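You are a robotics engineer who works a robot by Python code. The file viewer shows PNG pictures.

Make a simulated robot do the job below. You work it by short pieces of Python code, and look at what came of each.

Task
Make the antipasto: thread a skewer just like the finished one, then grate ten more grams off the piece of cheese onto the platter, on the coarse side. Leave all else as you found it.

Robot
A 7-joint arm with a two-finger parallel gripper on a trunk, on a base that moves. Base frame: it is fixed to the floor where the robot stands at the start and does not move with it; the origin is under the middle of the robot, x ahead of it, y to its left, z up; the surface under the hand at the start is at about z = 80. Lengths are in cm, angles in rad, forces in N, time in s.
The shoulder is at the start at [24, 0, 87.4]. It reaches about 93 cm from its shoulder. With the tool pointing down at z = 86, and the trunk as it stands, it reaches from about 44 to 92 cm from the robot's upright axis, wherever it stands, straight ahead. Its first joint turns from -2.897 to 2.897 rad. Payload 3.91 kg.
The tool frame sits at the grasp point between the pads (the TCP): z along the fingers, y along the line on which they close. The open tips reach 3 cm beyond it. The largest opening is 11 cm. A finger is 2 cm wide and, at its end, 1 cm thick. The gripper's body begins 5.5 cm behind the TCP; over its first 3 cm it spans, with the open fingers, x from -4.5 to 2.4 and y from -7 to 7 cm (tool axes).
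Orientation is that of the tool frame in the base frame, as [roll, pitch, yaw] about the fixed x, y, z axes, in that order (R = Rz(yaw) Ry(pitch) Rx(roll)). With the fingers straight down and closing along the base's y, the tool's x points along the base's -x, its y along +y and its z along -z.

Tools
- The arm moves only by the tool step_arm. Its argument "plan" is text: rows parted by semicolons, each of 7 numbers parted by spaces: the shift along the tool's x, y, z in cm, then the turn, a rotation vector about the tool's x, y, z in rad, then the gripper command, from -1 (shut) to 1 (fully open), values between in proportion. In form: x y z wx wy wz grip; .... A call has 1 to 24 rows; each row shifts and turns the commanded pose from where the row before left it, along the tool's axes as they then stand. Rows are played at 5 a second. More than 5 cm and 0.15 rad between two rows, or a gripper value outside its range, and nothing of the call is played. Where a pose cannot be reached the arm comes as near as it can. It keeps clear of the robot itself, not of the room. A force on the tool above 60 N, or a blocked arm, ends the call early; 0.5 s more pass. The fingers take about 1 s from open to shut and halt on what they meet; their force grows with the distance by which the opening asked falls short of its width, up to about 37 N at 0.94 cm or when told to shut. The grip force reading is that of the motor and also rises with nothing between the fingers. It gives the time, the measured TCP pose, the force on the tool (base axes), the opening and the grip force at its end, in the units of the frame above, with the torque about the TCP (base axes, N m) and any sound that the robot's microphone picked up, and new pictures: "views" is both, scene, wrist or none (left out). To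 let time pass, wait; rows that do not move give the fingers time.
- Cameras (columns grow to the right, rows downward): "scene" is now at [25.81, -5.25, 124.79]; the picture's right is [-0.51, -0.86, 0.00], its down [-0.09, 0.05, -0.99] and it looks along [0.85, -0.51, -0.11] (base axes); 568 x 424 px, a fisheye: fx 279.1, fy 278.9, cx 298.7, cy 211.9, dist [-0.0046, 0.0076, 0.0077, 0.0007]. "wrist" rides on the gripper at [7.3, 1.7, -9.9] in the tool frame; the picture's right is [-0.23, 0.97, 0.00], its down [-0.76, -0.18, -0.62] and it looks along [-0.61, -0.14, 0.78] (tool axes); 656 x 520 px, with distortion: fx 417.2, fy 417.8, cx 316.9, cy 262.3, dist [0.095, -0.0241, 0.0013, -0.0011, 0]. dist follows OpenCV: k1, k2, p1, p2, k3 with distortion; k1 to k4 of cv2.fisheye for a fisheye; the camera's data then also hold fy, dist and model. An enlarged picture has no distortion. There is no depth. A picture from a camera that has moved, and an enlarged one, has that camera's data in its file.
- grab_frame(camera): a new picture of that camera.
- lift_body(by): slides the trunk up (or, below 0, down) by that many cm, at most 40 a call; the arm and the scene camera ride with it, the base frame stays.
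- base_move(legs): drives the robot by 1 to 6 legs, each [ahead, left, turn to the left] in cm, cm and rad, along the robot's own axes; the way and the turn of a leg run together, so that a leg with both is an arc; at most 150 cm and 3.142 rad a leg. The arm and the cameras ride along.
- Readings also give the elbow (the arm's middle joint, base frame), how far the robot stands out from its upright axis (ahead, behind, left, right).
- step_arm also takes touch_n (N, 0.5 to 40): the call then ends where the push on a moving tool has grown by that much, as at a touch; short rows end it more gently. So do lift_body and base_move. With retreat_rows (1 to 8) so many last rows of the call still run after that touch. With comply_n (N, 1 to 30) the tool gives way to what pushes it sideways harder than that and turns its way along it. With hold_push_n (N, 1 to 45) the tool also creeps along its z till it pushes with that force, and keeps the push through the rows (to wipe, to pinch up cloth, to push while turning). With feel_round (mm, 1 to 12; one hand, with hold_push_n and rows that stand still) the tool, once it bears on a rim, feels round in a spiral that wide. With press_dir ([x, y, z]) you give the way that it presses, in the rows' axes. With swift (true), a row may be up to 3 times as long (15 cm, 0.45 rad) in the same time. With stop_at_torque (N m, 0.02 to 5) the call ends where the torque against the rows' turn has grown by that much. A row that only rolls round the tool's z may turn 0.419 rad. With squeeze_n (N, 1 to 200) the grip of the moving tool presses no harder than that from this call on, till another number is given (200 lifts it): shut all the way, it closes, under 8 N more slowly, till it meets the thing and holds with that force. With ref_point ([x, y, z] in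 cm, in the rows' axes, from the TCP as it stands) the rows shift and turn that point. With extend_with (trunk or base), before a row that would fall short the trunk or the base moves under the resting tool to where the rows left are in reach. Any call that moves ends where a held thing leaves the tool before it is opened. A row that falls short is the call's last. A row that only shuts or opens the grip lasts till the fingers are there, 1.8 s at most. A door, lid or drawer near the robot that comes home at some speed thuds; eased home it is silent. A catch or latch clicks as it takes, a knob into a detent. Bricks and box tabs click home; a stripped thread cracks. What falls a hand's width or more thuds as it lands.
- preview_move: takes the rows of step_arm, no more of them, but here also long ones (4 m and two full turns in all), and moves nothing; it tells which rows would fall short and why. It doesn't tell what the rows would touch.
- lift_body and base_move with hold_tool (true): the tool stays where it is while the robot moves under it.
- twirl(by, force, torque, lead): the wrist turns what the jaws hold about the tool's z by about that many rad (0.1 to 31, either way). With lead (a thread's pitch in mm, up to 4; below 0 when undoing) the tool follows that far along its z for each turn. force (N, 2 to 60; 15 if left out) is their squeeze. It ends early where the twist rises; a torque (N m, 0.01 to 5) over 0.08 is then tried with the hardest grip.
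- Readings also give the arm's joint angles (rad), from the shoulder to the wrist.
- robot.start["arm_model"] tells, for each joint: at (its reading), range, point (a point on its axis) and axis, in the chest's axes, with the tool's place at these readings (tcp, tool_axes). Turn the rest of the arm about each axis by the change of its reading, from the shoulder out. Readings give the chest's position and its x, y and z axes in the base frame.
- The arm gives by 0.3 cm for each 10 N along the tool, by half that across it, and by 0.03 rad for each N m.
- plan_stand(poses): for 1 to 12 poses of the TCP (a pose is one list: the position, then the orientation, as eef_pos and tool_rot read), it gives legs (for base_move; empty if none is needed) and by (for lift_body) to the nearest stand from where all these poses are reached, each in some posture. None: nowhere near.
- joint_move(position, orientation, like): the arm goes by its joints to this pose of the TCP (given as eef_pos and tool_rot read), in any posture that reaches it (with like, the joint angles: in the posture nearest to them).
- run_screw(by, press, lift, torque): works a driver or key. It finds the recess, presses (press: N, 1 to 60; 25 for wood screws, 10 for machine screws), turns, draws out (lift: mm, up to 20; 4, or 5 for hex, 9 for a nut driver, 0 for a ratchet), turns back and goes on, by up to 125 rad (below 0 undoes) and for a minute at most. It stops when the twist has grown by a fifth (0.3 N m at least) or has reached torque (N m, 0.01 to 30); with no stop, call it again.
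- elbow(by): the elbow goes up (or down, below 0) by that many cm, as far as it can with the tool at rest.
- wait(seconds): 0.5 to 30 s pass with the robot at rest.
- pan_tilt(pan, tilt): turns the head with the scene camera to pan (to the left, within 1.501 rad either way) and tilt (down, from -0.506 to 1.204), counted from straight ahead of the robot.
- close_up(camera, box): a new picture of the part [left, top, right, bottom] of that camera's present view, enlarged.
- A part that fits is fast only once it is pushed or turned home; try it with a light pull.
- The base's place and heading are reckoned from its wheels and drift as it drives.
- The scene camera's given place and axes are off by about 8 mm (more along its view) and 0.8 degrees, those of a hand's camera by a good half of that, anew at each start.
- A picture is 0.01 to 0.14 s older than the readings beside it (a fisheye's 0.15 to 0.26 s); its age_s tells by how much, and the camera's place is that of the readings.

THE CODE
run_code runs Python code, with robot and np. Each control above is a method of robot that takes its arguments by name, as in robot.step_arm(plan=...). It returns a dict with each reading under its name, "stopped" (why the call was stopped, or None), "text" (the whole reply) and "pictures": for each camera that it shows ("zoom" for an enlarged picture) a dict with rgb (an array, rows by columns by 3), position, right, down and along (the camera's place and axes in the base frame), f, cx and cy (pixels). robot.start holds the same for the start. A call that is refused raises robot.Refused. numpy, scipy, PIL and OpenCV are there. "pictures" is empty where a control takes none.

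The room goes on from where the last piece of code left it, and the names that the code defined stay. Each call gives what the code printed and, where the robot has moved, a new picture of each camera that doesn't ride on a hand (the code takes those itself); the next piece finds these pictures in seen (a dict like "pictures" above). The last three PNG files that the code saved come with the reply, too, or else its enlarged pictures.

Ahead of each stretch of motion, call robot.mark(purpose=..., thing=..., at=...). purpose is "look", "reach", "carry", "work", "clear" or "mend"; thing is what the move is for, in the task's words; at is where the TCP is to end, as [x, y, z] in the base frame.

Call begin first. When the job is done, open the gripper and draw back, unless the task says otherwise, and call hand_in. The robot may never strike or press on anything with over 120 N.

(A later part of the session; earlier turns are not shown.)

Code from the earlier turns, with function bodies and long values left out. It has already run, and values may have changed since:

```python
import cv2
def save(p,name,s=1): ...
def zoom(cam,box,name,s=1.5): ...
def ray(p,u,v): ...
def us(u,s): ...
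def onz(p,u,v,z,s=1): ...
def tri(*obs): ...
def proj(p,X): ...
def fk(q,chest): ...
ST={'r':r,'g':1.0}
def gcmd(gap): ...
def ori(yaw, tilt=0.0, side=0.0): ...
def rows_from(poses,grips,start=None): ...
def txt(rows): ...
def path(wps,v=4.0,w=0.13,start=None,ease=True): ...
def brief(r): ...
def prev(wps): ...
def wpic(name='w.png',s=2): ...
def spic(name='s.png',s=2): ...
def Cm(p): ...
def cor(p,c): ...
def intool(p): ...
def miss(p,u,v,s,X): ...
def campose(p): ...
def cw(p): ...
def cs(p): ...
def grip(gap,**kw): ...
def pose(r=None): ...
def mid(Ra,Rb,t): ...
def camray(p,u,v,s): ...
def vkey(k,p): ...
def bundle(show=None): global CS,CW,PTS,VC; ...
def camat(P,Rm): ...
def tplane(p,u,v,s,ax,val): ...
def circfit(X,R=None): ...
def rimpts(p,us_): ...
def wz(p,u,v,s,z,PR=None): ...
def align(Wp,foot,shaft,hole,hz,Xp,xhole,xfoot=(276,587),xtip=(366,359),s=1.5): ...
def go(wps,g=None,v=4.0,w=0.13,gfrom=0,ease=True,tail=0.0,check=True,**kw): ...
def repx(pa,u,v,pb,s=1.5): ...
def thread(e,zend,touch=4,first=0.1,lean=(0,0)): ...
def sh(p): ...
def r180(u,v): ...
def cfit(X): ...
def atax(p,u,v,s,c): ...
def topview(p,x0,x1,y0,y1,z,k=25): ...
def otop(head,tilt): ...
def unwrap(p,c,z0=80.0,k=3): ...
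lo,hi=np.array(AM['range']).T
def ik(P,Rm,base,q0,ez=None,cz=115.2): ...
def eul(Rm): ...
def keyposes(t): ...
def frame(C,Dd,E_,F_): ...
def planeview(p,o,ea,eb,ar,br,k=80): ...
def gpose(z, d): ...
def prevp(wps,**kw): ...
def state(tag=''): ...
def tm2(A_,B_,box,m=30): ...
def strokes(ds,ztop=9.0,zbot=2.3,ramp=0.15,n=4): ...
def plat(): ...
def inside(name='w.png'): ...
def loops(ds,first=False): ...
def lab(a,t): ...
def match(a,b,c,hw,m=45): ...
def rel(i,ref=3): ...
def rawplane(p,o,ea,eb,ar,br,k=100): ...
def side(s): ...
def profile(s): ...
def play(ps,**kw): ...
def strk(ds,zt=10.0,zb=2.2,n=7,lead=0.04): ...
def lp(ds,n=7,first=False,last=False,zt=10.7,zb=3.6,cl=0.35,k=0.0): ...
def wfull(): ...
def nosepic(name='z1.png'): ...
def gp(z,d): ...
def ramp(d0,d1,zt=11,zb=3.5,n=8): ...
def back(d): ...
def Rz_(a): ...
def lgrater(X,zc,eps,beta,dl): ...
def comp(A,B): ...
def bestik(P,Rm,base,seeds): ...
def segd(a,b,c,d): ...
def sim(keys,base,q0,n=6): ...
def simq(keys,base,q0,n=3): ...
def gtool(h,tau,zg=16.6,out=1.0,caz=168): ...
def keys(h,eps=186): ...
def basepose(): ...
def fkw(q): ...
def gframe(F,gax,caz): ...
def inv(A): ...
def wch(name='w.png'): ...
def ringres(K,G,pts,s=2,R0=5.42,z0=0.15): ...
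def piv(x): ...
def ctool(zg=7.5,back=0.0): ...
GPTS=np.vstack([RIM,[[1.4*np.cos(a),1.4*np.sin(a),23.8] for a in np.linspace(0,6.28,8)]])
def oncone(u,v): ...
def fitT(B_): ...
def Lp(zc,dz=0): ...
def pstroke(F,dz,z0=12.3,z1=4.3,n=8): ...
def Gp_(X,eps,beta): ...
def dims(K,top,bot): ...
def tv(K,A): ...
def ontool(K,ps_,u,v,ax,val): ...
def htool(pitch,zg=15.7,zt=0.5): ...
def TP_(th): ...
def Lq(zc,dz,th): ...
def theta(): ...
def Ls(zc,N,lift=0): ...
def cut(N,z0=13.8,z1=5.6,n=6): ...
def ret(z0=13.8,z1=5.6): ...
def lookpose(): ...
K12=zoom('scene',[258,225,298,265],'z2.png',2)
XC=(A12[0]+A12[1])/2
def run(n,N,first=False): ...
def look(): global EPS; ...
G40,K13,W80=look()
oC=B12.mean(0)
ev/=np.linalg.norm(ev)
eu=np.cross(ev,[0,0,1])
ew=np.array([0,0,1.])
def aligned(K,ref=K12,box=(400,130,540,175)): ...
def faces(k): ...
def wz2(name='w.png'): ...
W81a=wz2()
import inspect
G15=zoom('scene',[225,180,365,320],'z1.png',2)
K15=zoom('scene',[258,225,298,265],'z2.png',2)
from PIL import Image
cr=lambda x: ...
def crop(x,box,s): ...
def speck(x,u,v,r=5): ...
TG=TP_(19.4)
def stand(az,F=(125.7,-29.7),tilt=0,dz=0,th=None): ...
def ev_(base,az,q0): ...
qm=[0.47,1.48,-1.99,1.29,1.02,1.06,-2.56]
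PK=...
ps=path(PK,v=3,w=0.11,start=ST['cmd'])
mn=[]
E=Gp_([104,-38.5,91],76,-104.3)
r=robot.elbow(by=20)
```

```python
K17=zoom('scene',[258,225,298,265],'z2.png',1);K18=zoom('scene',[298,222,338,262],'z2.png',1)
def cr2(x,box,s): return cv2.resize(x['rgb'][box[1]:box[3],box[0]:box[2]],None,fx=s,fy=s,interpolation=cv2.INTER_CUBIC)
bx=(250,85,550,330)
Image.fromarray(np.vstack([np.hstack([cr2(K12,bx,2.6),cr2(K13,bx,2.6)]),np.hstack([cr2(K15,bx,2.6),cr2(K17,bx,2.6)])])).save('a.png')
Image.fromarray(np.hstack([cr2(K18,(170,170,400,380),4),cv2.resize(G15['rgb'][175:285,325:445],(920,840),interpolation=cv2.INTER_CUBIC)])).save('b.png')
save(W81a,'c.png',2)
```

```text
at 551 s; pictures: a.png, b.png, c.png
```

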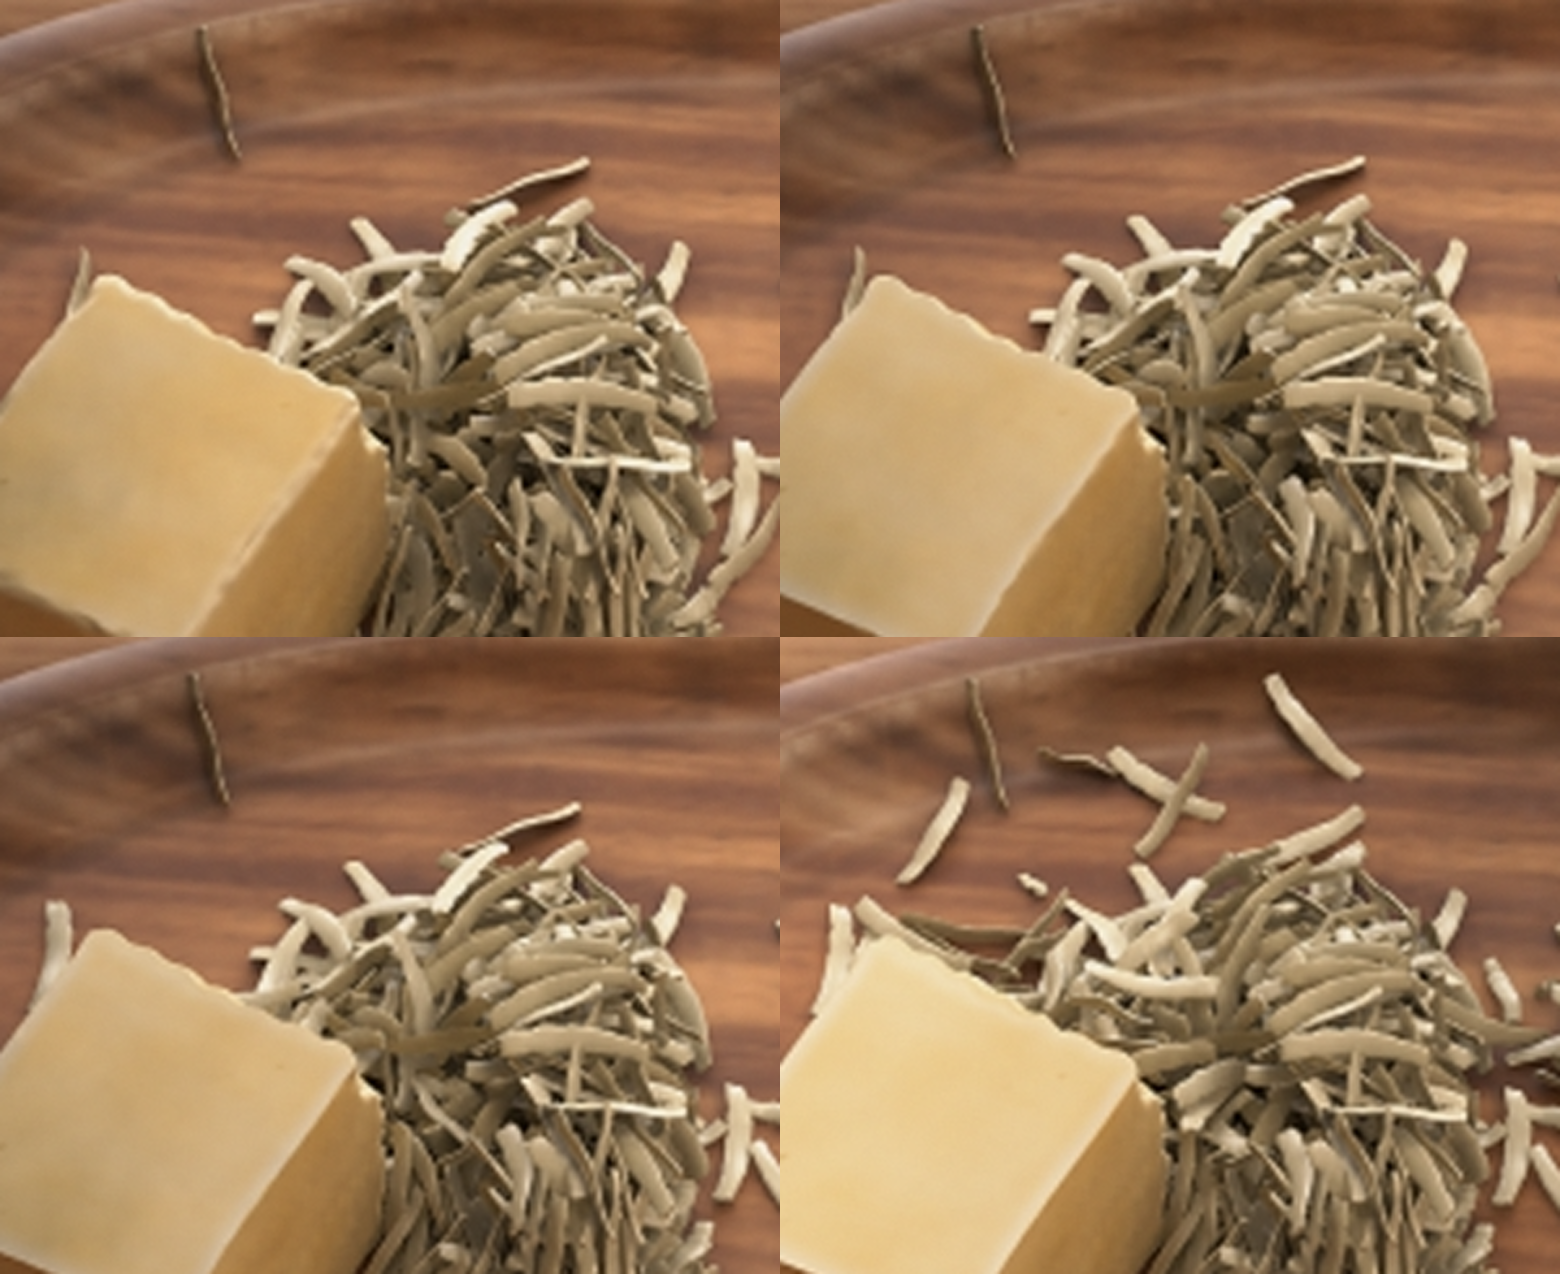

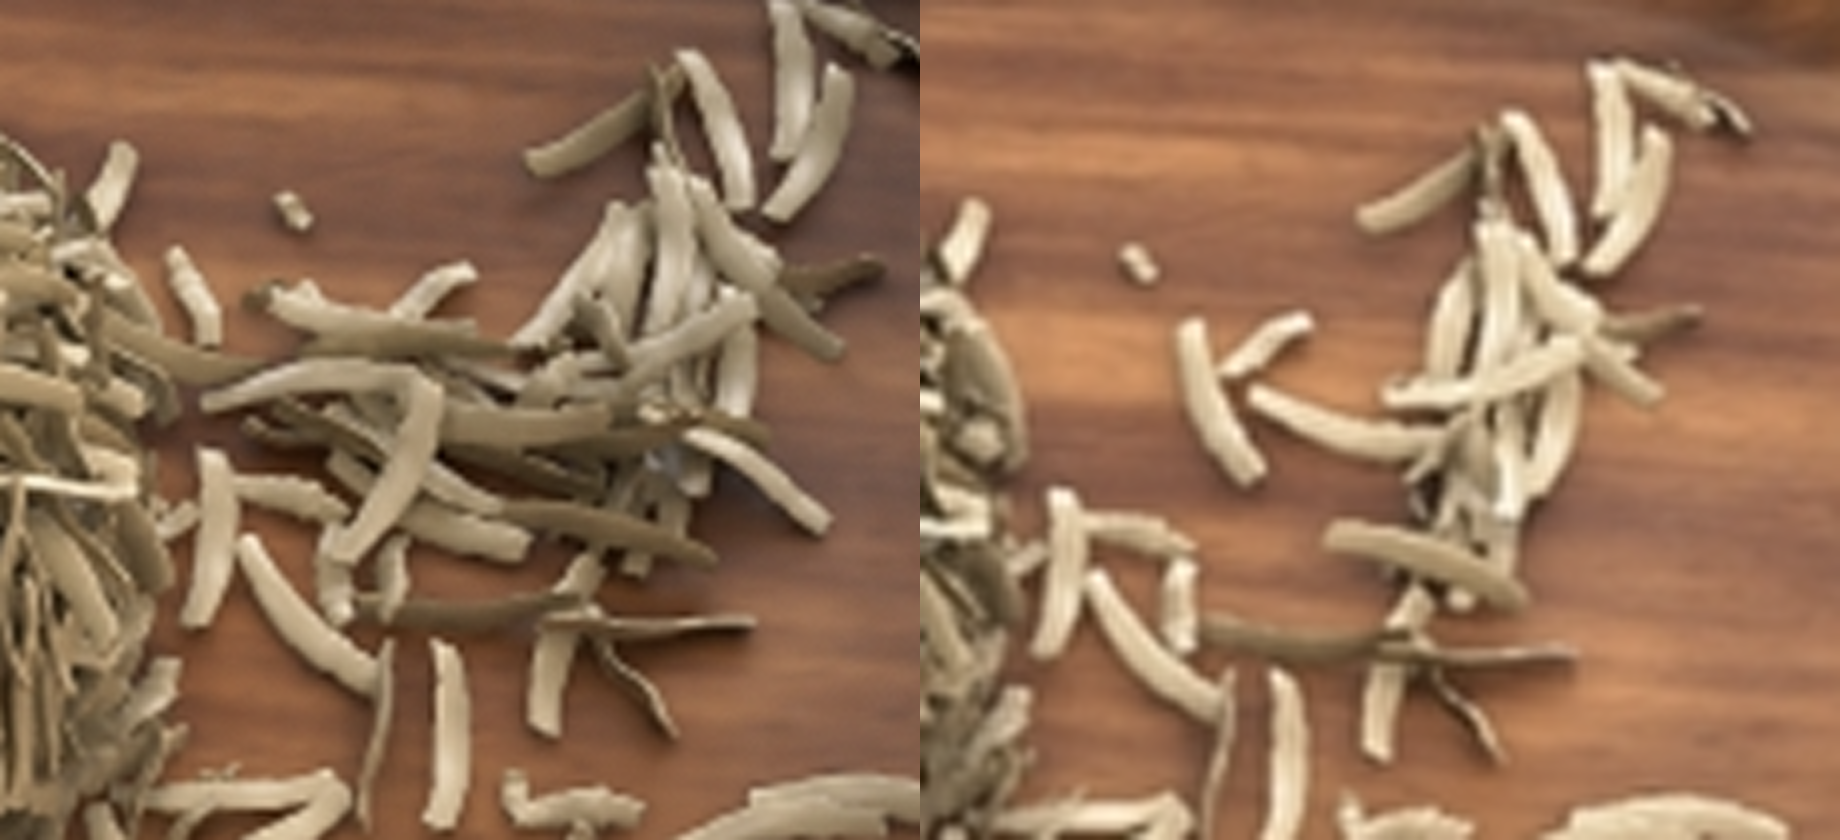

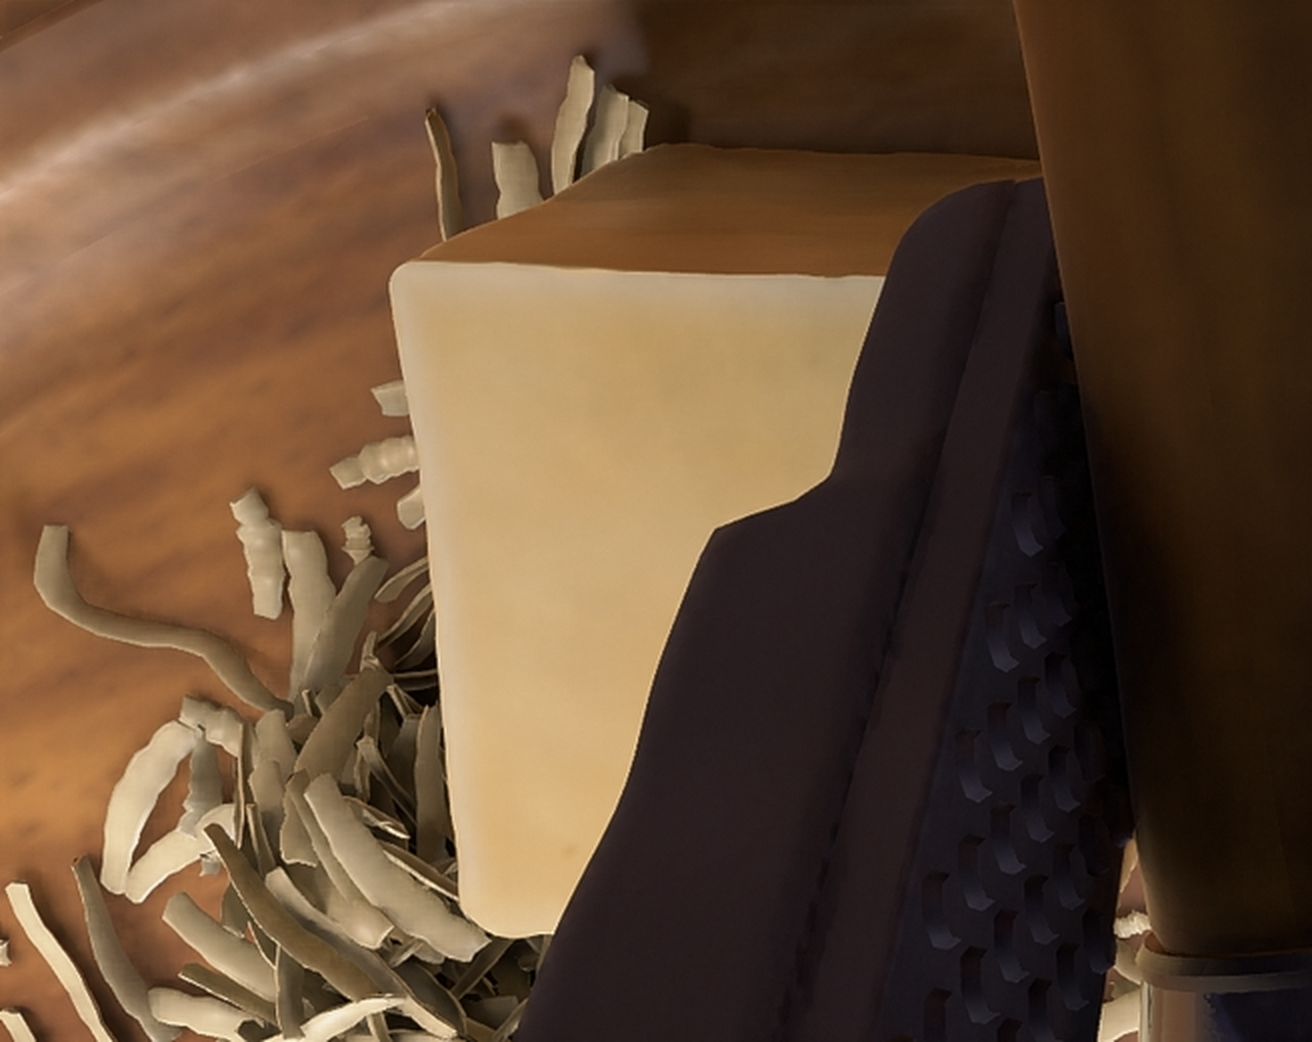

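```python
L=zoom('scene',[90,320,260,424],'z1.png',2)
CP=oC+2.6*eu;CP=np.array([CP[0],CP[1],86.]);print(CP,oC,eu)
CD=np.array([75.2,-26.5,85.2])
for b in ((25,-24,0),(25,-20,-0.17),(24,-30,0.25)):
    print(b)
    sim([('now',pose()),('mid',stand(48,(116,-34),10,7,19.4)),('above',stand(33,(125.2,-29.8),tilt=19.4,dz=2)),('down',stand(33,(125.2,-29.8)))],b,ST['r']['joint angles'])
    sim([('cheese',(CP,otop(-25,0))),('back',(CD,otop(9,0)))],b,[0.9,1.6,-1.8,1.9,1.9,-1.3,-2])
```

```text
[ 91.901 -31.994  86.   ] [ 89.558 -30.866  80.85 ] [ 0.901 -0.434  0.   ]
(25, -24, 0)
now      margin/q6/skewer [ 0.32  1.69 42.11] q [ 1.16  1.47 -2.02  1.12  0.78  1.69 -2.04] elb [ 66. -55. 110.] wr [ 99. -60.  95.] P [102.5 -44.6 107.1] low 97.8 105.3
mid      margin/q6/skewer [ 0.42  1.09 36.52] q [ 0.94  1.46 -2.01  1.18  1.05  1.09 -2.54] elb [ 73. -51. 110.] wr [105. -46.  95.] P [117.2 -32.6 104. ] low 95.6 102.4
above    margin/q6/skewer [ 0.3   0.9  29.56] q [ 0.57  1.45 -2.15  0.81  1.44  0.9  -2.7 ] elb [ 81. -41. 109.] wr [113. -38.  93.] P [129.1 -27.3  99.4] low 92.1 97.9
down     margin/q6/skewer [ 0.2   0.89 30.14] q [ 0.75  1.41 -2.09  1.01  1.33  0.89 -2.8 ] elb [ 77. -46. 108.] wr [108. -41.  90.] P [124.4 -30.3  96.5] low 89.2 95.0
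cheese   margin/q6/skewer [ 0.55  1.32 25.85] q [ 1.17  1.61 -1.83  2.01  1.5  -1.32 -1.86] elb [ 66. -56. 116.] wr [ 92. -32. 107.] P [ 91.9 -32.   86. ] low 91.5 83.0
back     margin/q6/skewer [ 0.02  1.32 11.24] q [ 1.33  1.61 -1.95  2.54  1.28 -1.32 -2.06] elb [ 61. -58. 115.] wr [ 75. -27. 106.] P [ 75.2 -26.5  85.2] low 90.7 82.2
(25, -20, -0.17)
now      margin/q6/skewer [ 0.31  1.69 42.  ] q [ 0.98  1.47 -2.02  1.1   0.78  1.69 -2.04] elb [ 66. -55. 110.] wr [ 99. -60.  95.] P [102.5 -44.6 107.1] low 97.8 105.3
mid      margin/q6/skewer [ 0.42  1.09 36.36] q [ 0.76  1.46 -2.01  1.16  1.06  1.09 -2.54] elb [ 73. -51. 110.] wr [105. -46.  95.] P [117.2 -32.6 104. ] low 95.6 102.4
above    margin/q6/skewer [ 0.31  0.91 29.1 ] q [ 0.38  1.46 -2.18  0.78  1.45  0.91 -2.69] elb [ 80. -40. 109.] wr [113. -38.  93.] P [129.1 -27.3  99.4] low 92.1 97.9
down     margin/q6/skewer [ 0.21  0.89 29.73] q [ 0.57  1.41 -2.09  0.99  1.34  0.9  -2.79] elb [ 77. -45. 108.] wr [108. -41.  90.] P [124.4 -30.3  96.5] low 89.2 95.0
cheese   margin/q6/skewer [ 0.55  1.31 25.85] q [ 0.99  1.61 -1.83  2.    1.5  -1.31 -1.86] elb [ 66. -56. 116.] wr [ 92. -32. 107.] P [ 91.9 -32.   86. ] low 91.5 83.0
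back     margin/q6/skewer [ 0.03  1.32 11.24] q [ 1.15  1.61 -1.95  2.53  1.28 -1.32 -2.06] elb [ 61. -58. 115.] wr [ 75. -27. 106.] P [ 75.2 -26.5  85.2] low 90.7 82.2
(24, -30, 0.25)
now      margin/q6/skewer [ 0.29  1.72 41.24] q [ 1.35  1.47 -2.04  1.03  0.82  1.72 -2.03] elb [ 66. -54. 110.] wr [ 99. -60.  95.] P [102.5 -44.6 107.1] low 97.8 105.3
mid      margin/q6/skewer [ 0.4   1.11 35.52] q [ 1.13  1.47 -2.03  1.09  1.07  1.11 -2.51] elb [ 72. -49. 110.] wr [105. -46.  95.] P [117.2 -32.6 104. ] low 95.6 102.4
above    margin/q6/skewer [ 0.22  0.97 26.65] q [ 0.7   1.47 -2.34  0.64  1.59  0.97 -2.61] elb [ 80. -37. 109.] wr [113. -38.  93.] P [129.1 -27.3  99.4] low 92.1 97.9
down     margin/q6/skewer [ 0.27  0.92 27.53] q [ 0.93  1.41 -2.13  0.9   1.36  0.92 -2.74] elb [ 77. -44. 108.] wr [108. -41.  90.] P [124.4 -30.3  96.5] low 89.2 95.0
cheese   margin/q6/skewer [ 0.55  1.31 25.85] q [ 1.38  1.61 -1.83  1.95  1.51 -1.31 -1.88] elb [ 66. -55. 116.] wr [ 92. -32. 107.] P [ 91.9 -32.   86. ] low 91.5 83.0
back     margin/q6/skewer [ 0.07  1.31 11.24] q [ 1.55  1.61 -1.93  2.49  1.3  -1.32 -2.08] elb [ 60. -58. 115.] wr [ 75. -27. 106.] P [ 75.2 -26.5  85.2] low 90.7 82.2
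at 551 s; pictures: z1.png
```

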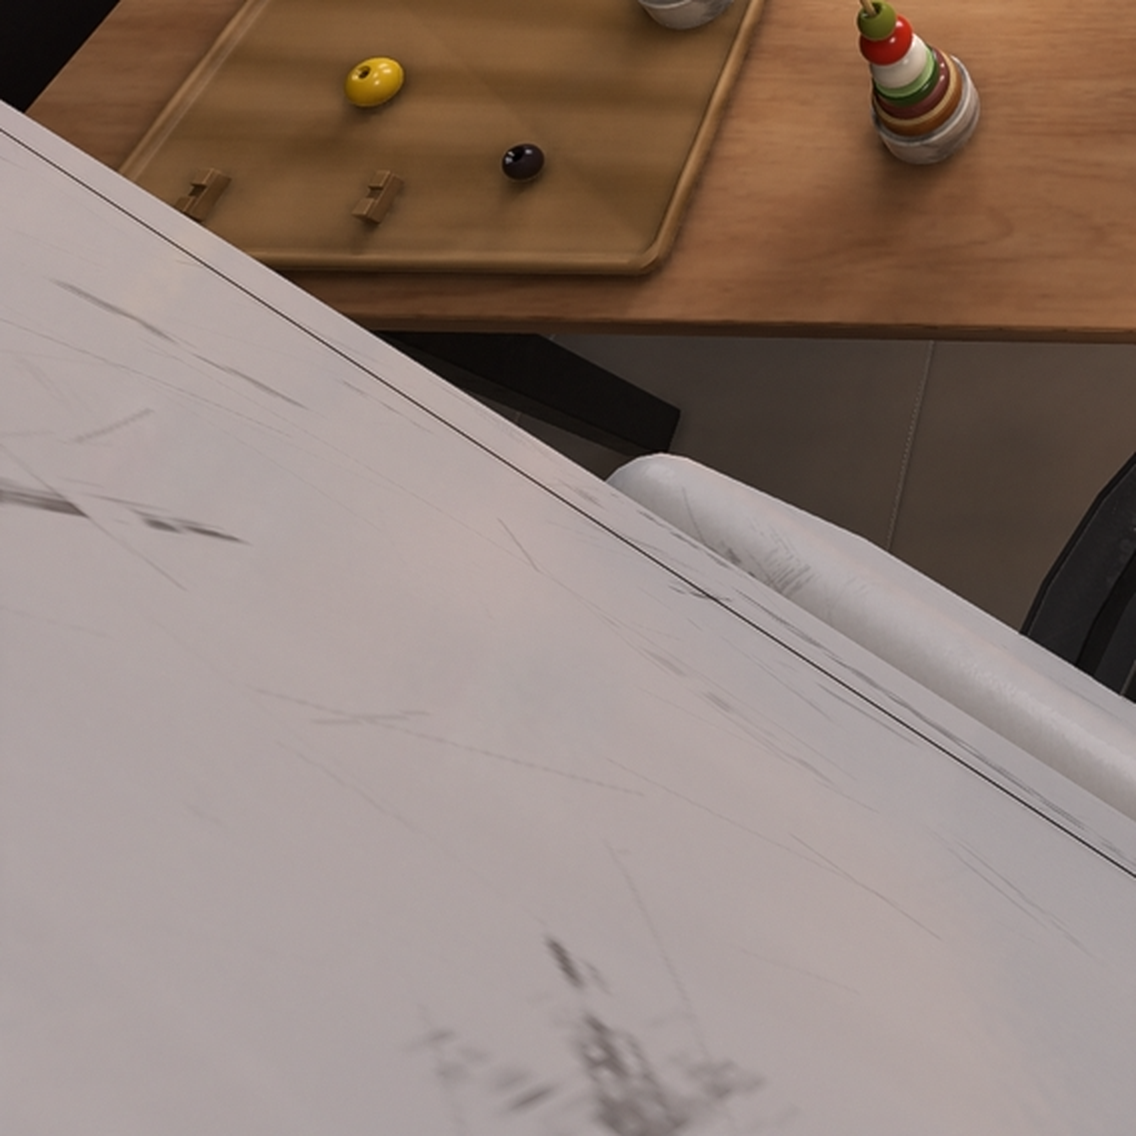

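```python
print(onz(cs(L),680,410,3,2))
robot.mark(purpose='carry',thing='grater',at=[float(x) for x in stand(33,(125.2,-29.8))[0]])
r=robot.base_move(legs=[[0.9,8.5,0.353]],hold_tool=True);ST['r']=r;ST['cmd']=None;brief(r);print(basepose())
r=robot.pan_tilt(pan=0.0,tilt=0.75);ST['r']=r
FG=(125.2,-29.8)
print(prevp([stand(48,(116,-34),10,7,19.4),stand(33,FG,tilt=19.4,dz=2),stand(33,FG)]))
G52=zoom('scene',[230,120,430,340],'z1.png',2)
```

```text
[68.012 29.379  3.   ]
t 554.6 pos [102.31, -45.34, 107.05] rot [-0.003, -0.911, -1.819] F [-0.2, -0.8, -1.5] T [-0.01, -0.02, 0.0] gap 2.73 37.4 
 q [1.108, 1.531, -2.138, 1.101, 0.902, 1.749, -2.089] elb [66.69, -55.68, 111.55] stop None
(24.35, -24.54, -0.006)
every row is in reach
at 556 s; pictures: scene, z1.png
```

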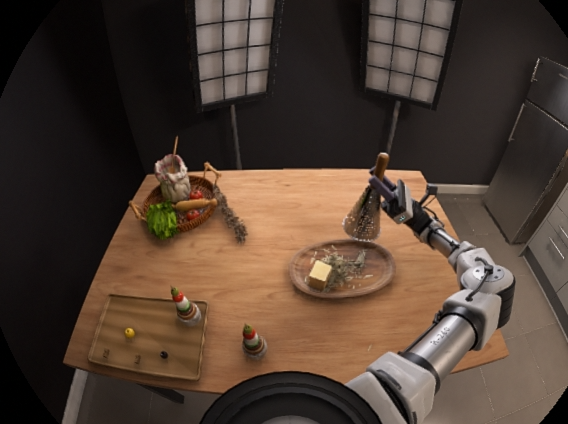

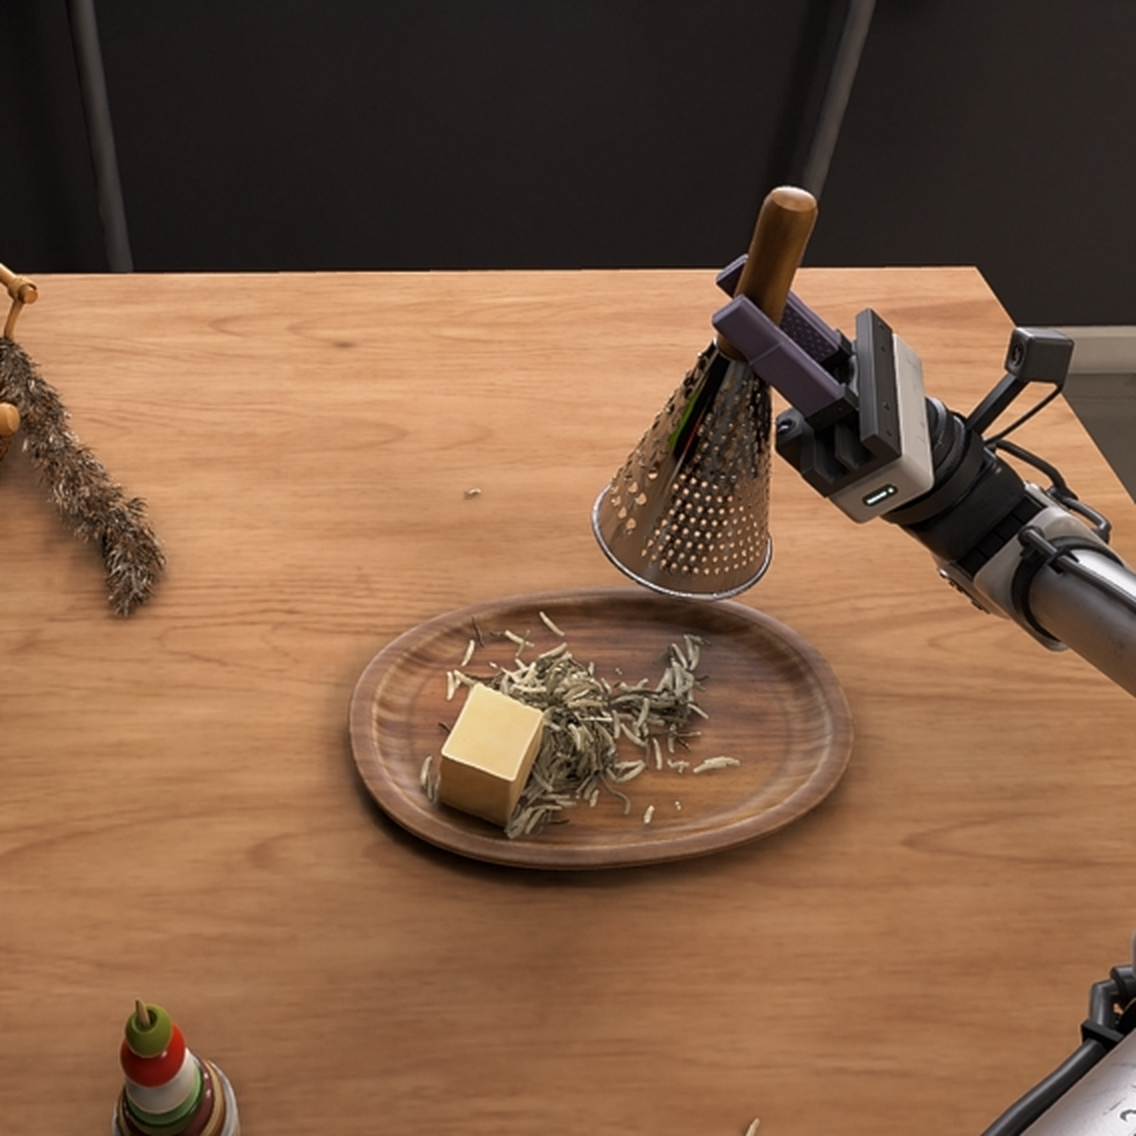

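```python
gg=cs(G52);print(onz(gg,472,494,80,2),onz(gg,441,750,85.7,2),onz(gg,513,779,85.7,2),XC)
go([stand(50,(115,-35),9,7.5,19.4)],v=4,w=0.12)
print(ST['r']['elbow'])
if ST['r']['elbow'][2]>103:
    go([stand(33,FG,tilt=19,dz=1.2,th=19.4)],v=3.5,w=0.1)
G53=zoom('scene',[250,130,410,300],'z1.png',2)
```

```text
[117.118 -32.423  80.   ] [ 90.486 -28.889  85.7  ] [ 88.602 -32.843  85.7  ] [ 89.544 -30.89   86.2  ]
t 557.5 pos [115.97, -34.04, 104.43] rot [0.0, -1.067, -2.267] F [0.6, 0.6, -1.5] T [-0.02, 0.03, 0.03] gap 2.73 37.2 
 q [0.944, 1.461, -1.997, 1.169, 1.011, 1.124, -2.491] elb [71.81, -51.63, 109.59] stop None
  >> joints allow a turn about the tool's z of: [5.585, -0.524]
 err [-0.006 -0.229  0.005] [ 0.002 -0.003  0.004] rows 5
[71.81, -51.63, 109.59]
t 559.1 pos [129.06, -27.4, 98.53] rot [-0.003, -1.247, -2.565] F [-0.4, -0.7, -1.7] T [0.02, 0.01, -0.01] gap 2.73 37.3 
 q [0.576, 1.333, -1.89, 0.75, 1.133, 0.805, -2.646] elb [79.52, -40.85, 105.6] stop None
  >> joints allow a turn about the tool's z of: [5.585, -0.349]
 err [ 0.037 -0.012 -0.062] [ 0.001  0.001 -0.002] rows 5
at 559 s; pictures: scene, z1.png
```

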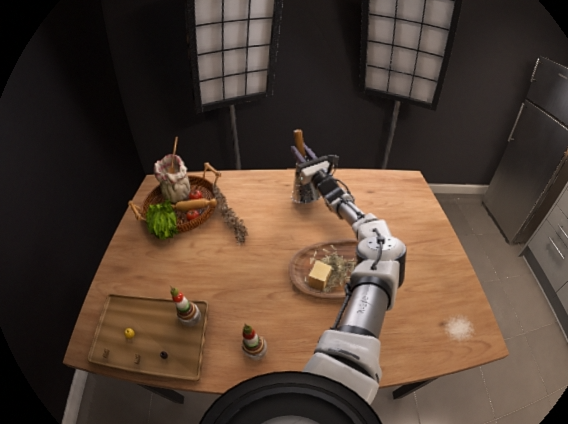

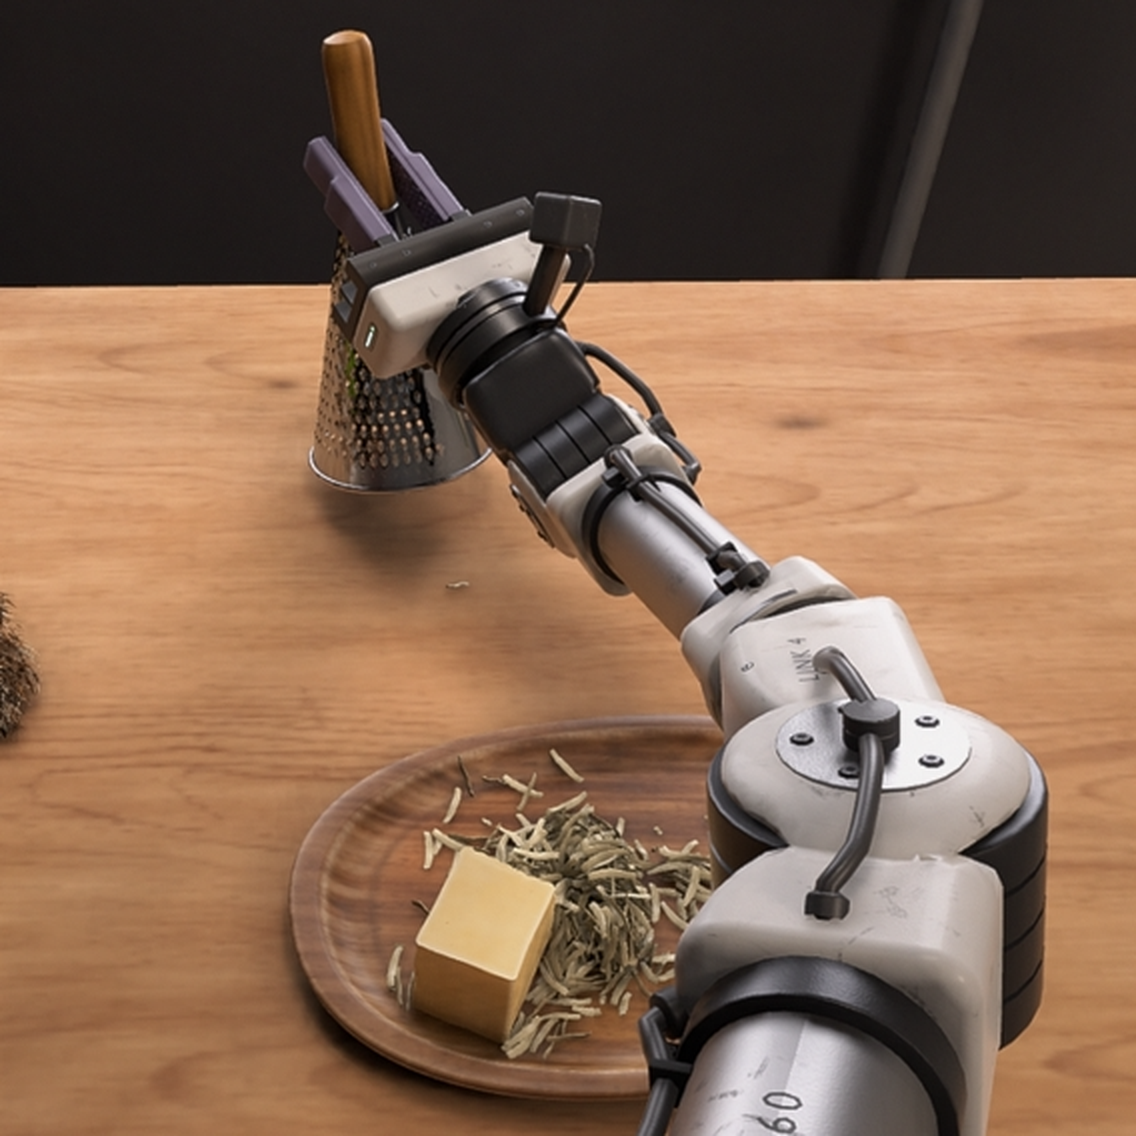

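```python
go([stand(33,FG,tilt=19,dz=-0.6,th=19.4)],v=0.35,w=0.1,ease=False,touch_n=4)
g=comp(pose(),inv(TG));print('rim',g[0]+g[1]@[5.4,0,0]);print(ST['r']['text'])
```

```text
t 560.9 pos [129.03, -27.49, 97.41] rot [-0.004, -1.246, -2.561] F [-0.1, 0.3, -1.0] T [0.03, 0.01, -0.02] gap 2.73 36.8 
 q [0.559, 1.311, -1.888, 0.709, 1.112, 0.826, -2.63] elb [79.39, -40.42, 104.8] stop stopped in row 6: the force on the tool changed by as much as was asked; the commanded pose now lies on the row's line, as far along as the tool got
  >> joints allow a turn about the tool's z of: [5.585, -0.349]
  >> stopped in row 6: the force on the tool changed by as much as was asked; the commanded pose now lies on the row's line, as far along as the tool got
 err [ 0.022 -0.169  0.608] [0.001 0.001 0.   ] rows 6
rim [129.74  -27.016  80.008]
t: 560.9
eef_pos: [129.03, -27.49, 97.41]
tool_rot: [-0.004, -1.246, -2.561]
contact_force: [-0.1, 0.3, -1.0]
torque: [0.03, 0.01, -0.02]
finger_gap: 2.73
finger_force: 36.8
joint angles: [0.559, 1.311, -1.888, 0.709, 1.112, 0.826, -2.63]
elbow: [79.39, -40.42, 104.8]
joints allow a turn about the tool's z of: [5.585, -0.349]
trunk travel left (down, up): [-66.5, 1.7]
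robot x, y, heading: [24.35, -24.54, -0.006]
stands out: [108.6, 34.0, 34.0, 34.0]
chest position: [38.41, -24.66, 114.9]
chest axes: [[1.0, -0.0065, 0.0001], [0.0065, 1.0, 0.0], [-0.0001, 0.0, 1.0]]
head pan, tilt: [0.0, 0.75]
stopped in row 6: the force on the tool changed by as much as was asked; the commanded pose now lies on the row's line, as far along as the tool got
at 561 s; pictures: scene
```

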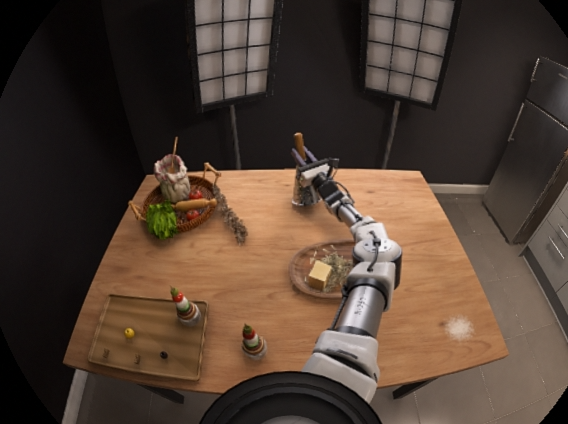

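```python
ps=[stand(33,FG,tilt=19,dz=-0.15,th=19.4)]*2+[stand(33,FG,tilt=t,dz=-0.18,th=-8+27.4*t/19) for t in (17.5,15,12,9,6,4,2.5)]
play(ps,squeeze_n=16)
G54=zoom('scene',[275,130,355,230],'z1.png',2);W91=wpic()
```

```text
t 563.1 pos [125.12, -29.81, 96.59] rot [-0.008, -1.374, -2.563] F [1.3, 0.1, 1.7] T [0.14, 0.01, -0.08] gap 2.72 16.3 
 q [0.787, 1.363, -1.904, 1.056, 1.098, 0.646, -2.717] elb [75.13, -47.31, 106.54] stop None
  >> joints allow a turn about the tool's z of: [5.76, -0.349]
at 563 s; pictures: scene, z1.png, w.png
```

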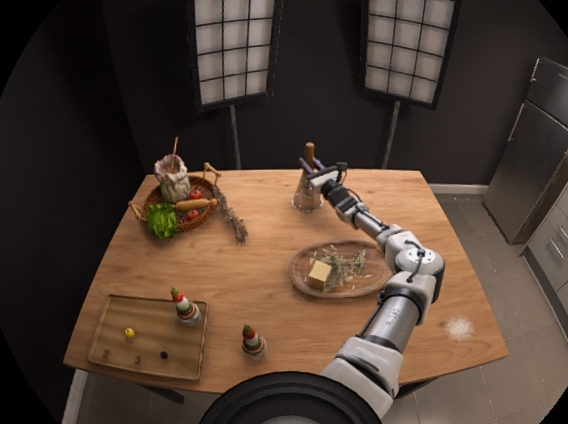

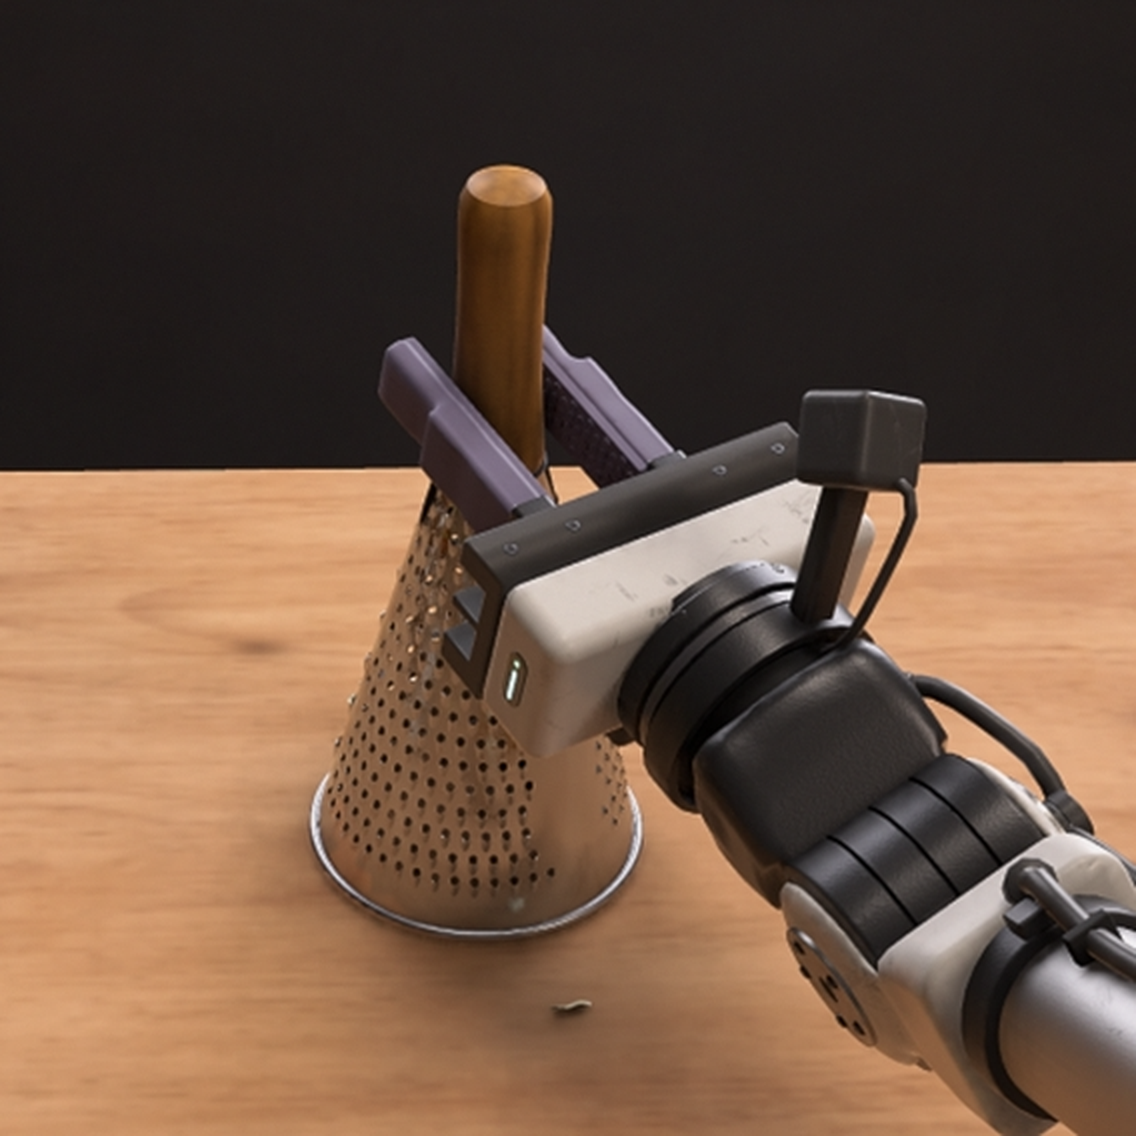

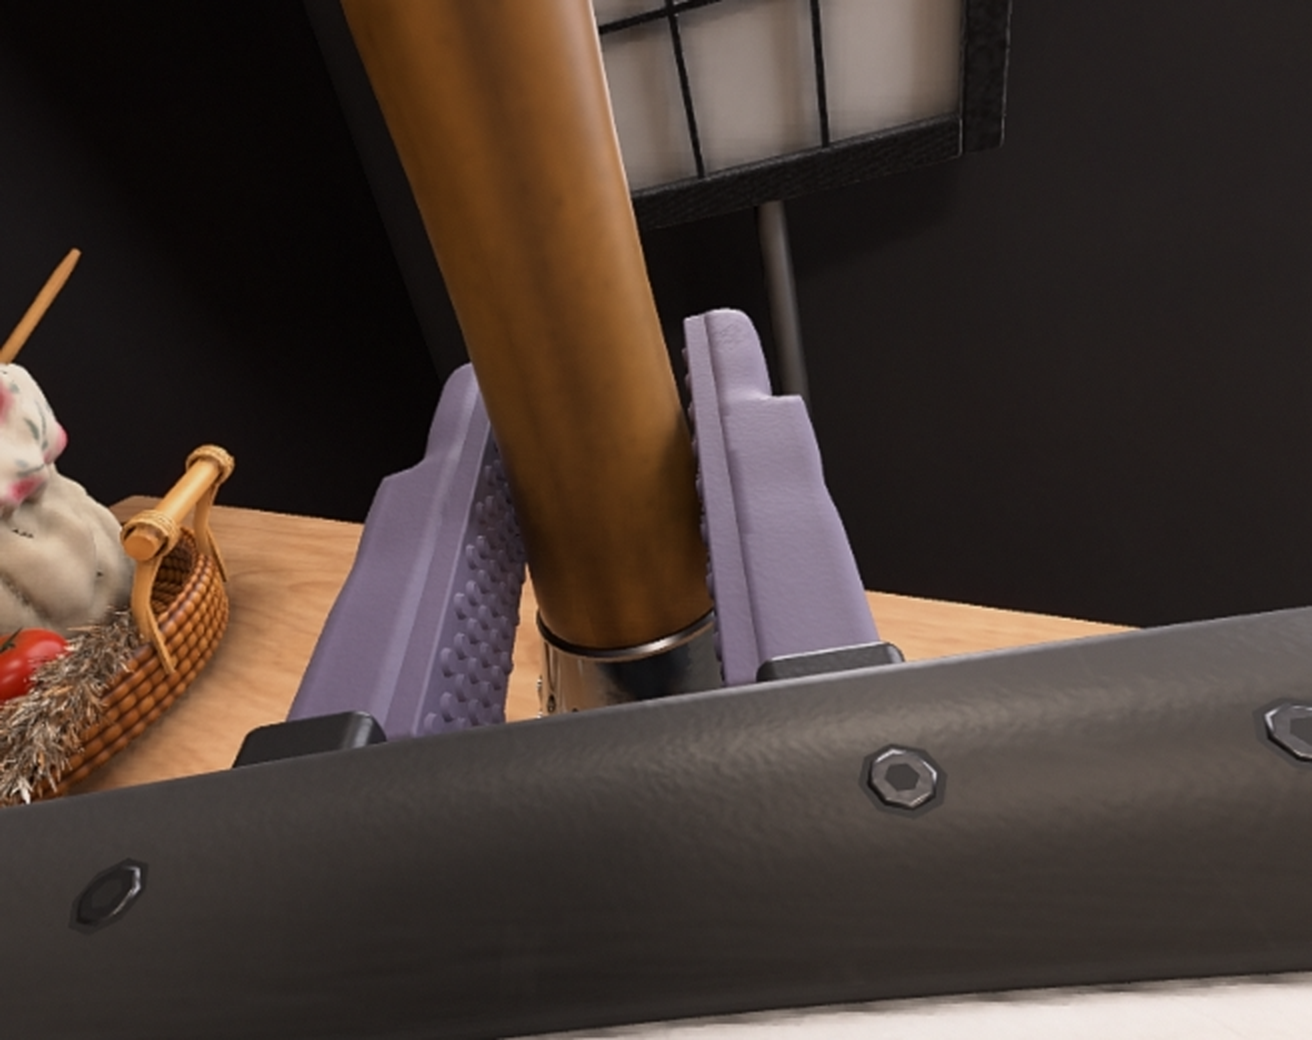

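```python
play([stand(33,FG,tilt=t,dz=-0.2,th=-8+27.4*t/19) for t in (1.1,0)],squeeze_n=16)
G55=zoom('scene',[275,130,355,230],'z1.png',2);gg=cs(G55)
im=cv2.resize(G55['rgb'],None,fx=2,fy=2,interpolation=cv2.INTER_CUBIC)
for z,rad in ((80.15,5.4),(104.5,1.2)):
    for a in np.linspace(0,2*np.pi,24): 
        u=proj(gg,np.array([FG[0]+rad*np.cos(a),FG[1]+rad*np.sin(a),z]))*2;cv2.circle(im,(int(u[0]),int(u[1])),2,(0,255,0),-1)
Image.fromarray(im).save('z1.png')
```

```text
t 563.9 pos [124.41, -30.14, 96.71] rot [-0.015, -1.39, -2.557] F [2.6, 1.5, 5.1] T [0.08, -0.08, -0.05] gap 2.72 15.6 
 q [0.806, 1.382, -1.929, 1.091, 1.131, 0.635, -2.737] elb [74.87, -47.79, 107.19] stop None
  >> joints allow a turn about the tool's z of: [5.76, -1.396]
at 564 s; pictures: scene, z1.png
```

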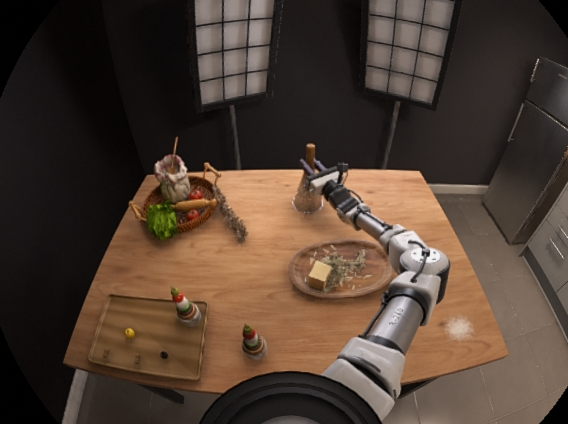

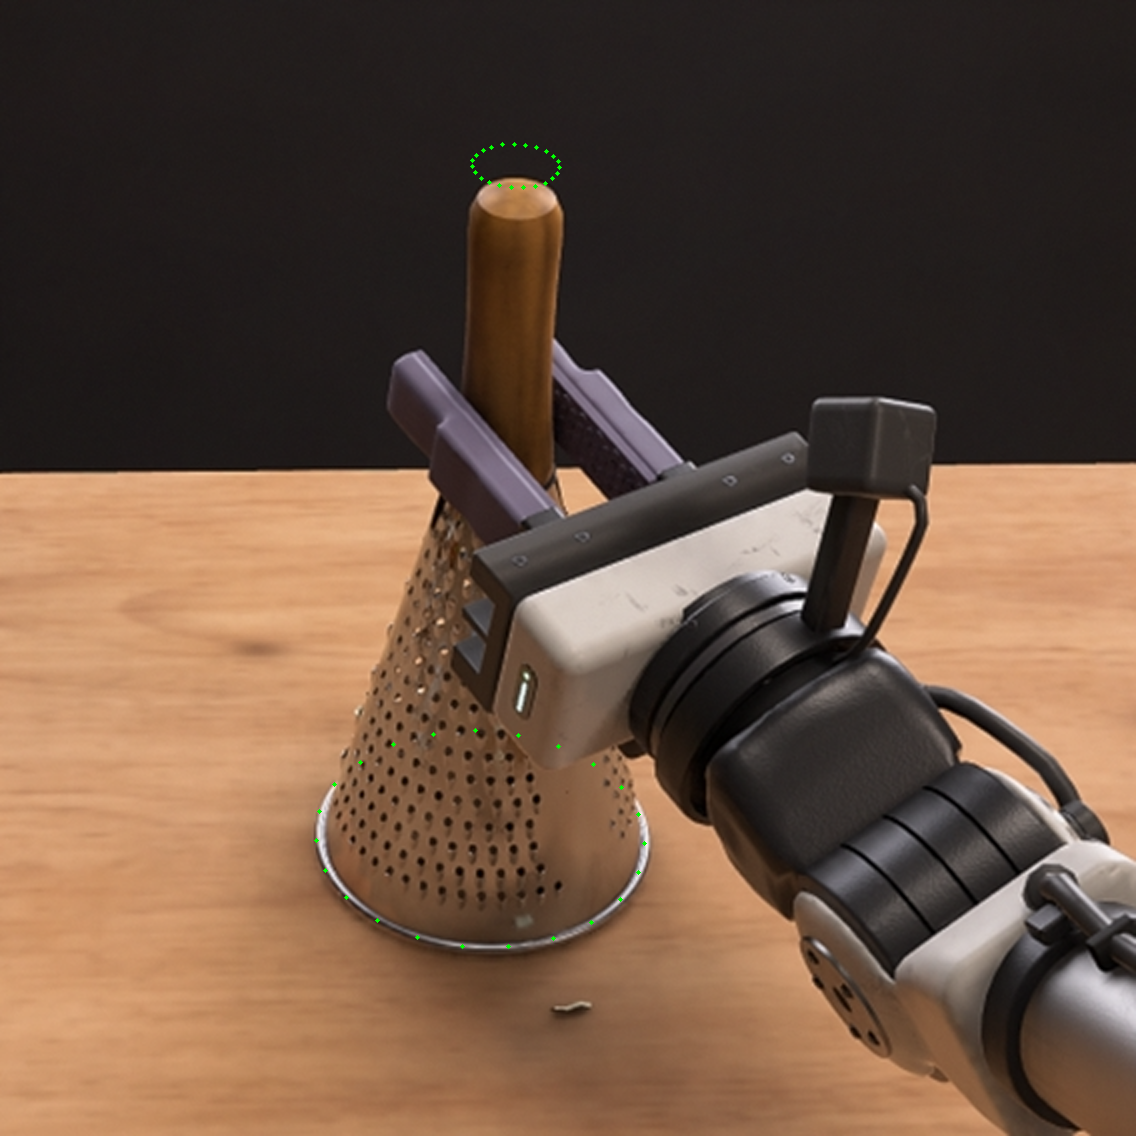

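```python
P0,R0_=ST['cmd'];hd=np.array([np.cos(np.radians(33)),np.sin(np.radians(33)),0])
E=(P0-hd*10+[0,0,2.5],otop(33,92))
robot.mark(purpose='clear',thing='grater',at=[float(x) for x in E[0]])
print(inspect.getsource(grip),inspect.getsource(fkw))
grip(7.0,squeeze_n=30)
go([(P0-hd*4.5+[0,0,0.8],otop(33,97)),E],v=3,w=0.1)
CH_=np.degrees(np.arctan2(eu[1],eu[0]));RC=otop(CH_,-6);PRE=(CP-RC[:,2]*7.5,RC)
q0=np.array(ST['r']['joint angles']);q1,e,el,wr=ik(*PRE,basepose(),[1.17,1.61,-1.83,2.01,1.5,-1.32,-1.86]);print(q1,e,el,wr)
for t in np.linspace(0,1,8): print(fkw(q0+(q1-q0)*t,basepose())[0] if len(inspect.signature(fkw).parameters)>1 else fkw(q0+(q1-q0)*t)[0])
G56=zoom('scene',[275,130,355,230],'z1.png',2)
```

```text
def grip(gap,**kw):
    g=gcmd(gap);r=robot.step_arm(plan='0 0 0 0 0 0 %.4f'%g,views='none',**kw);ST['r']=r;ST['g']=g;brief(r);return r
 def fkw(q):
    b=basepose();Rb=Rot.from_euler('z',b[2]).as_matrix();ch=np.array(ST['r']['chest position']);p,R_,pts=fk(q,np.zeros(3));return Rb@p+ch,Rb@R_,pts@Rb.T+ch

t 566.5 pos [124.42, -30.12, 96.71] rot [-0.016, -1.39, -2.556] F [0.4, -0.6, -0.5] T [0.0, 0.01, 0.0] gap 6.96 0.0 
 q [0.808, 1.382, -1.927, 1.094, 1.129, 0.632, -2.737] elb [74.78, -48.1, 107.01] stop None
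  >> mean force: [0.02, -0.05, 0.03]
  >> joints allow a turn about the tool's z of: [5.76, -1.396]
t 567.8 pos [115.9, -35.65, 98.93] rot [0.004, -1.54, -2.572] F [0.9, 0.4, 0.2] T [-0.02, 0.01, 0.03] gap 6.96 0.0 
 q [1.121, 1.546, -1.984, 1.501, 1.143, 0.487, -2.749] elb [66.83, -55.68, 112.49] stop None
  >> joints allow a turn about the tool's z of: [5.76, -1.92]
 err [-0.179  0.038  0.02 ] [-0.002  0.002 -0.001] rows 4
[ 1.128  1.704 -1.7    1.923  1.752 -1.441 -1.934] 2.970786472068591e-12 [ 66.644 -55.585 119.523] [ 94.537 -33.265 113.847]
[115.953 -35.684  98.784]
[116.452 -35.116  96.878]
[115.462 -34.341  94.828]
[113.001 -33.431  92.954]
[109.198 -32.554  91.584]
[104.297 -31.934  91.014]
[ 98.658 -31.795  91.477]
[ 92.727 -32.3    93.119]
at 568 s; pictures: scene, z1.png
```

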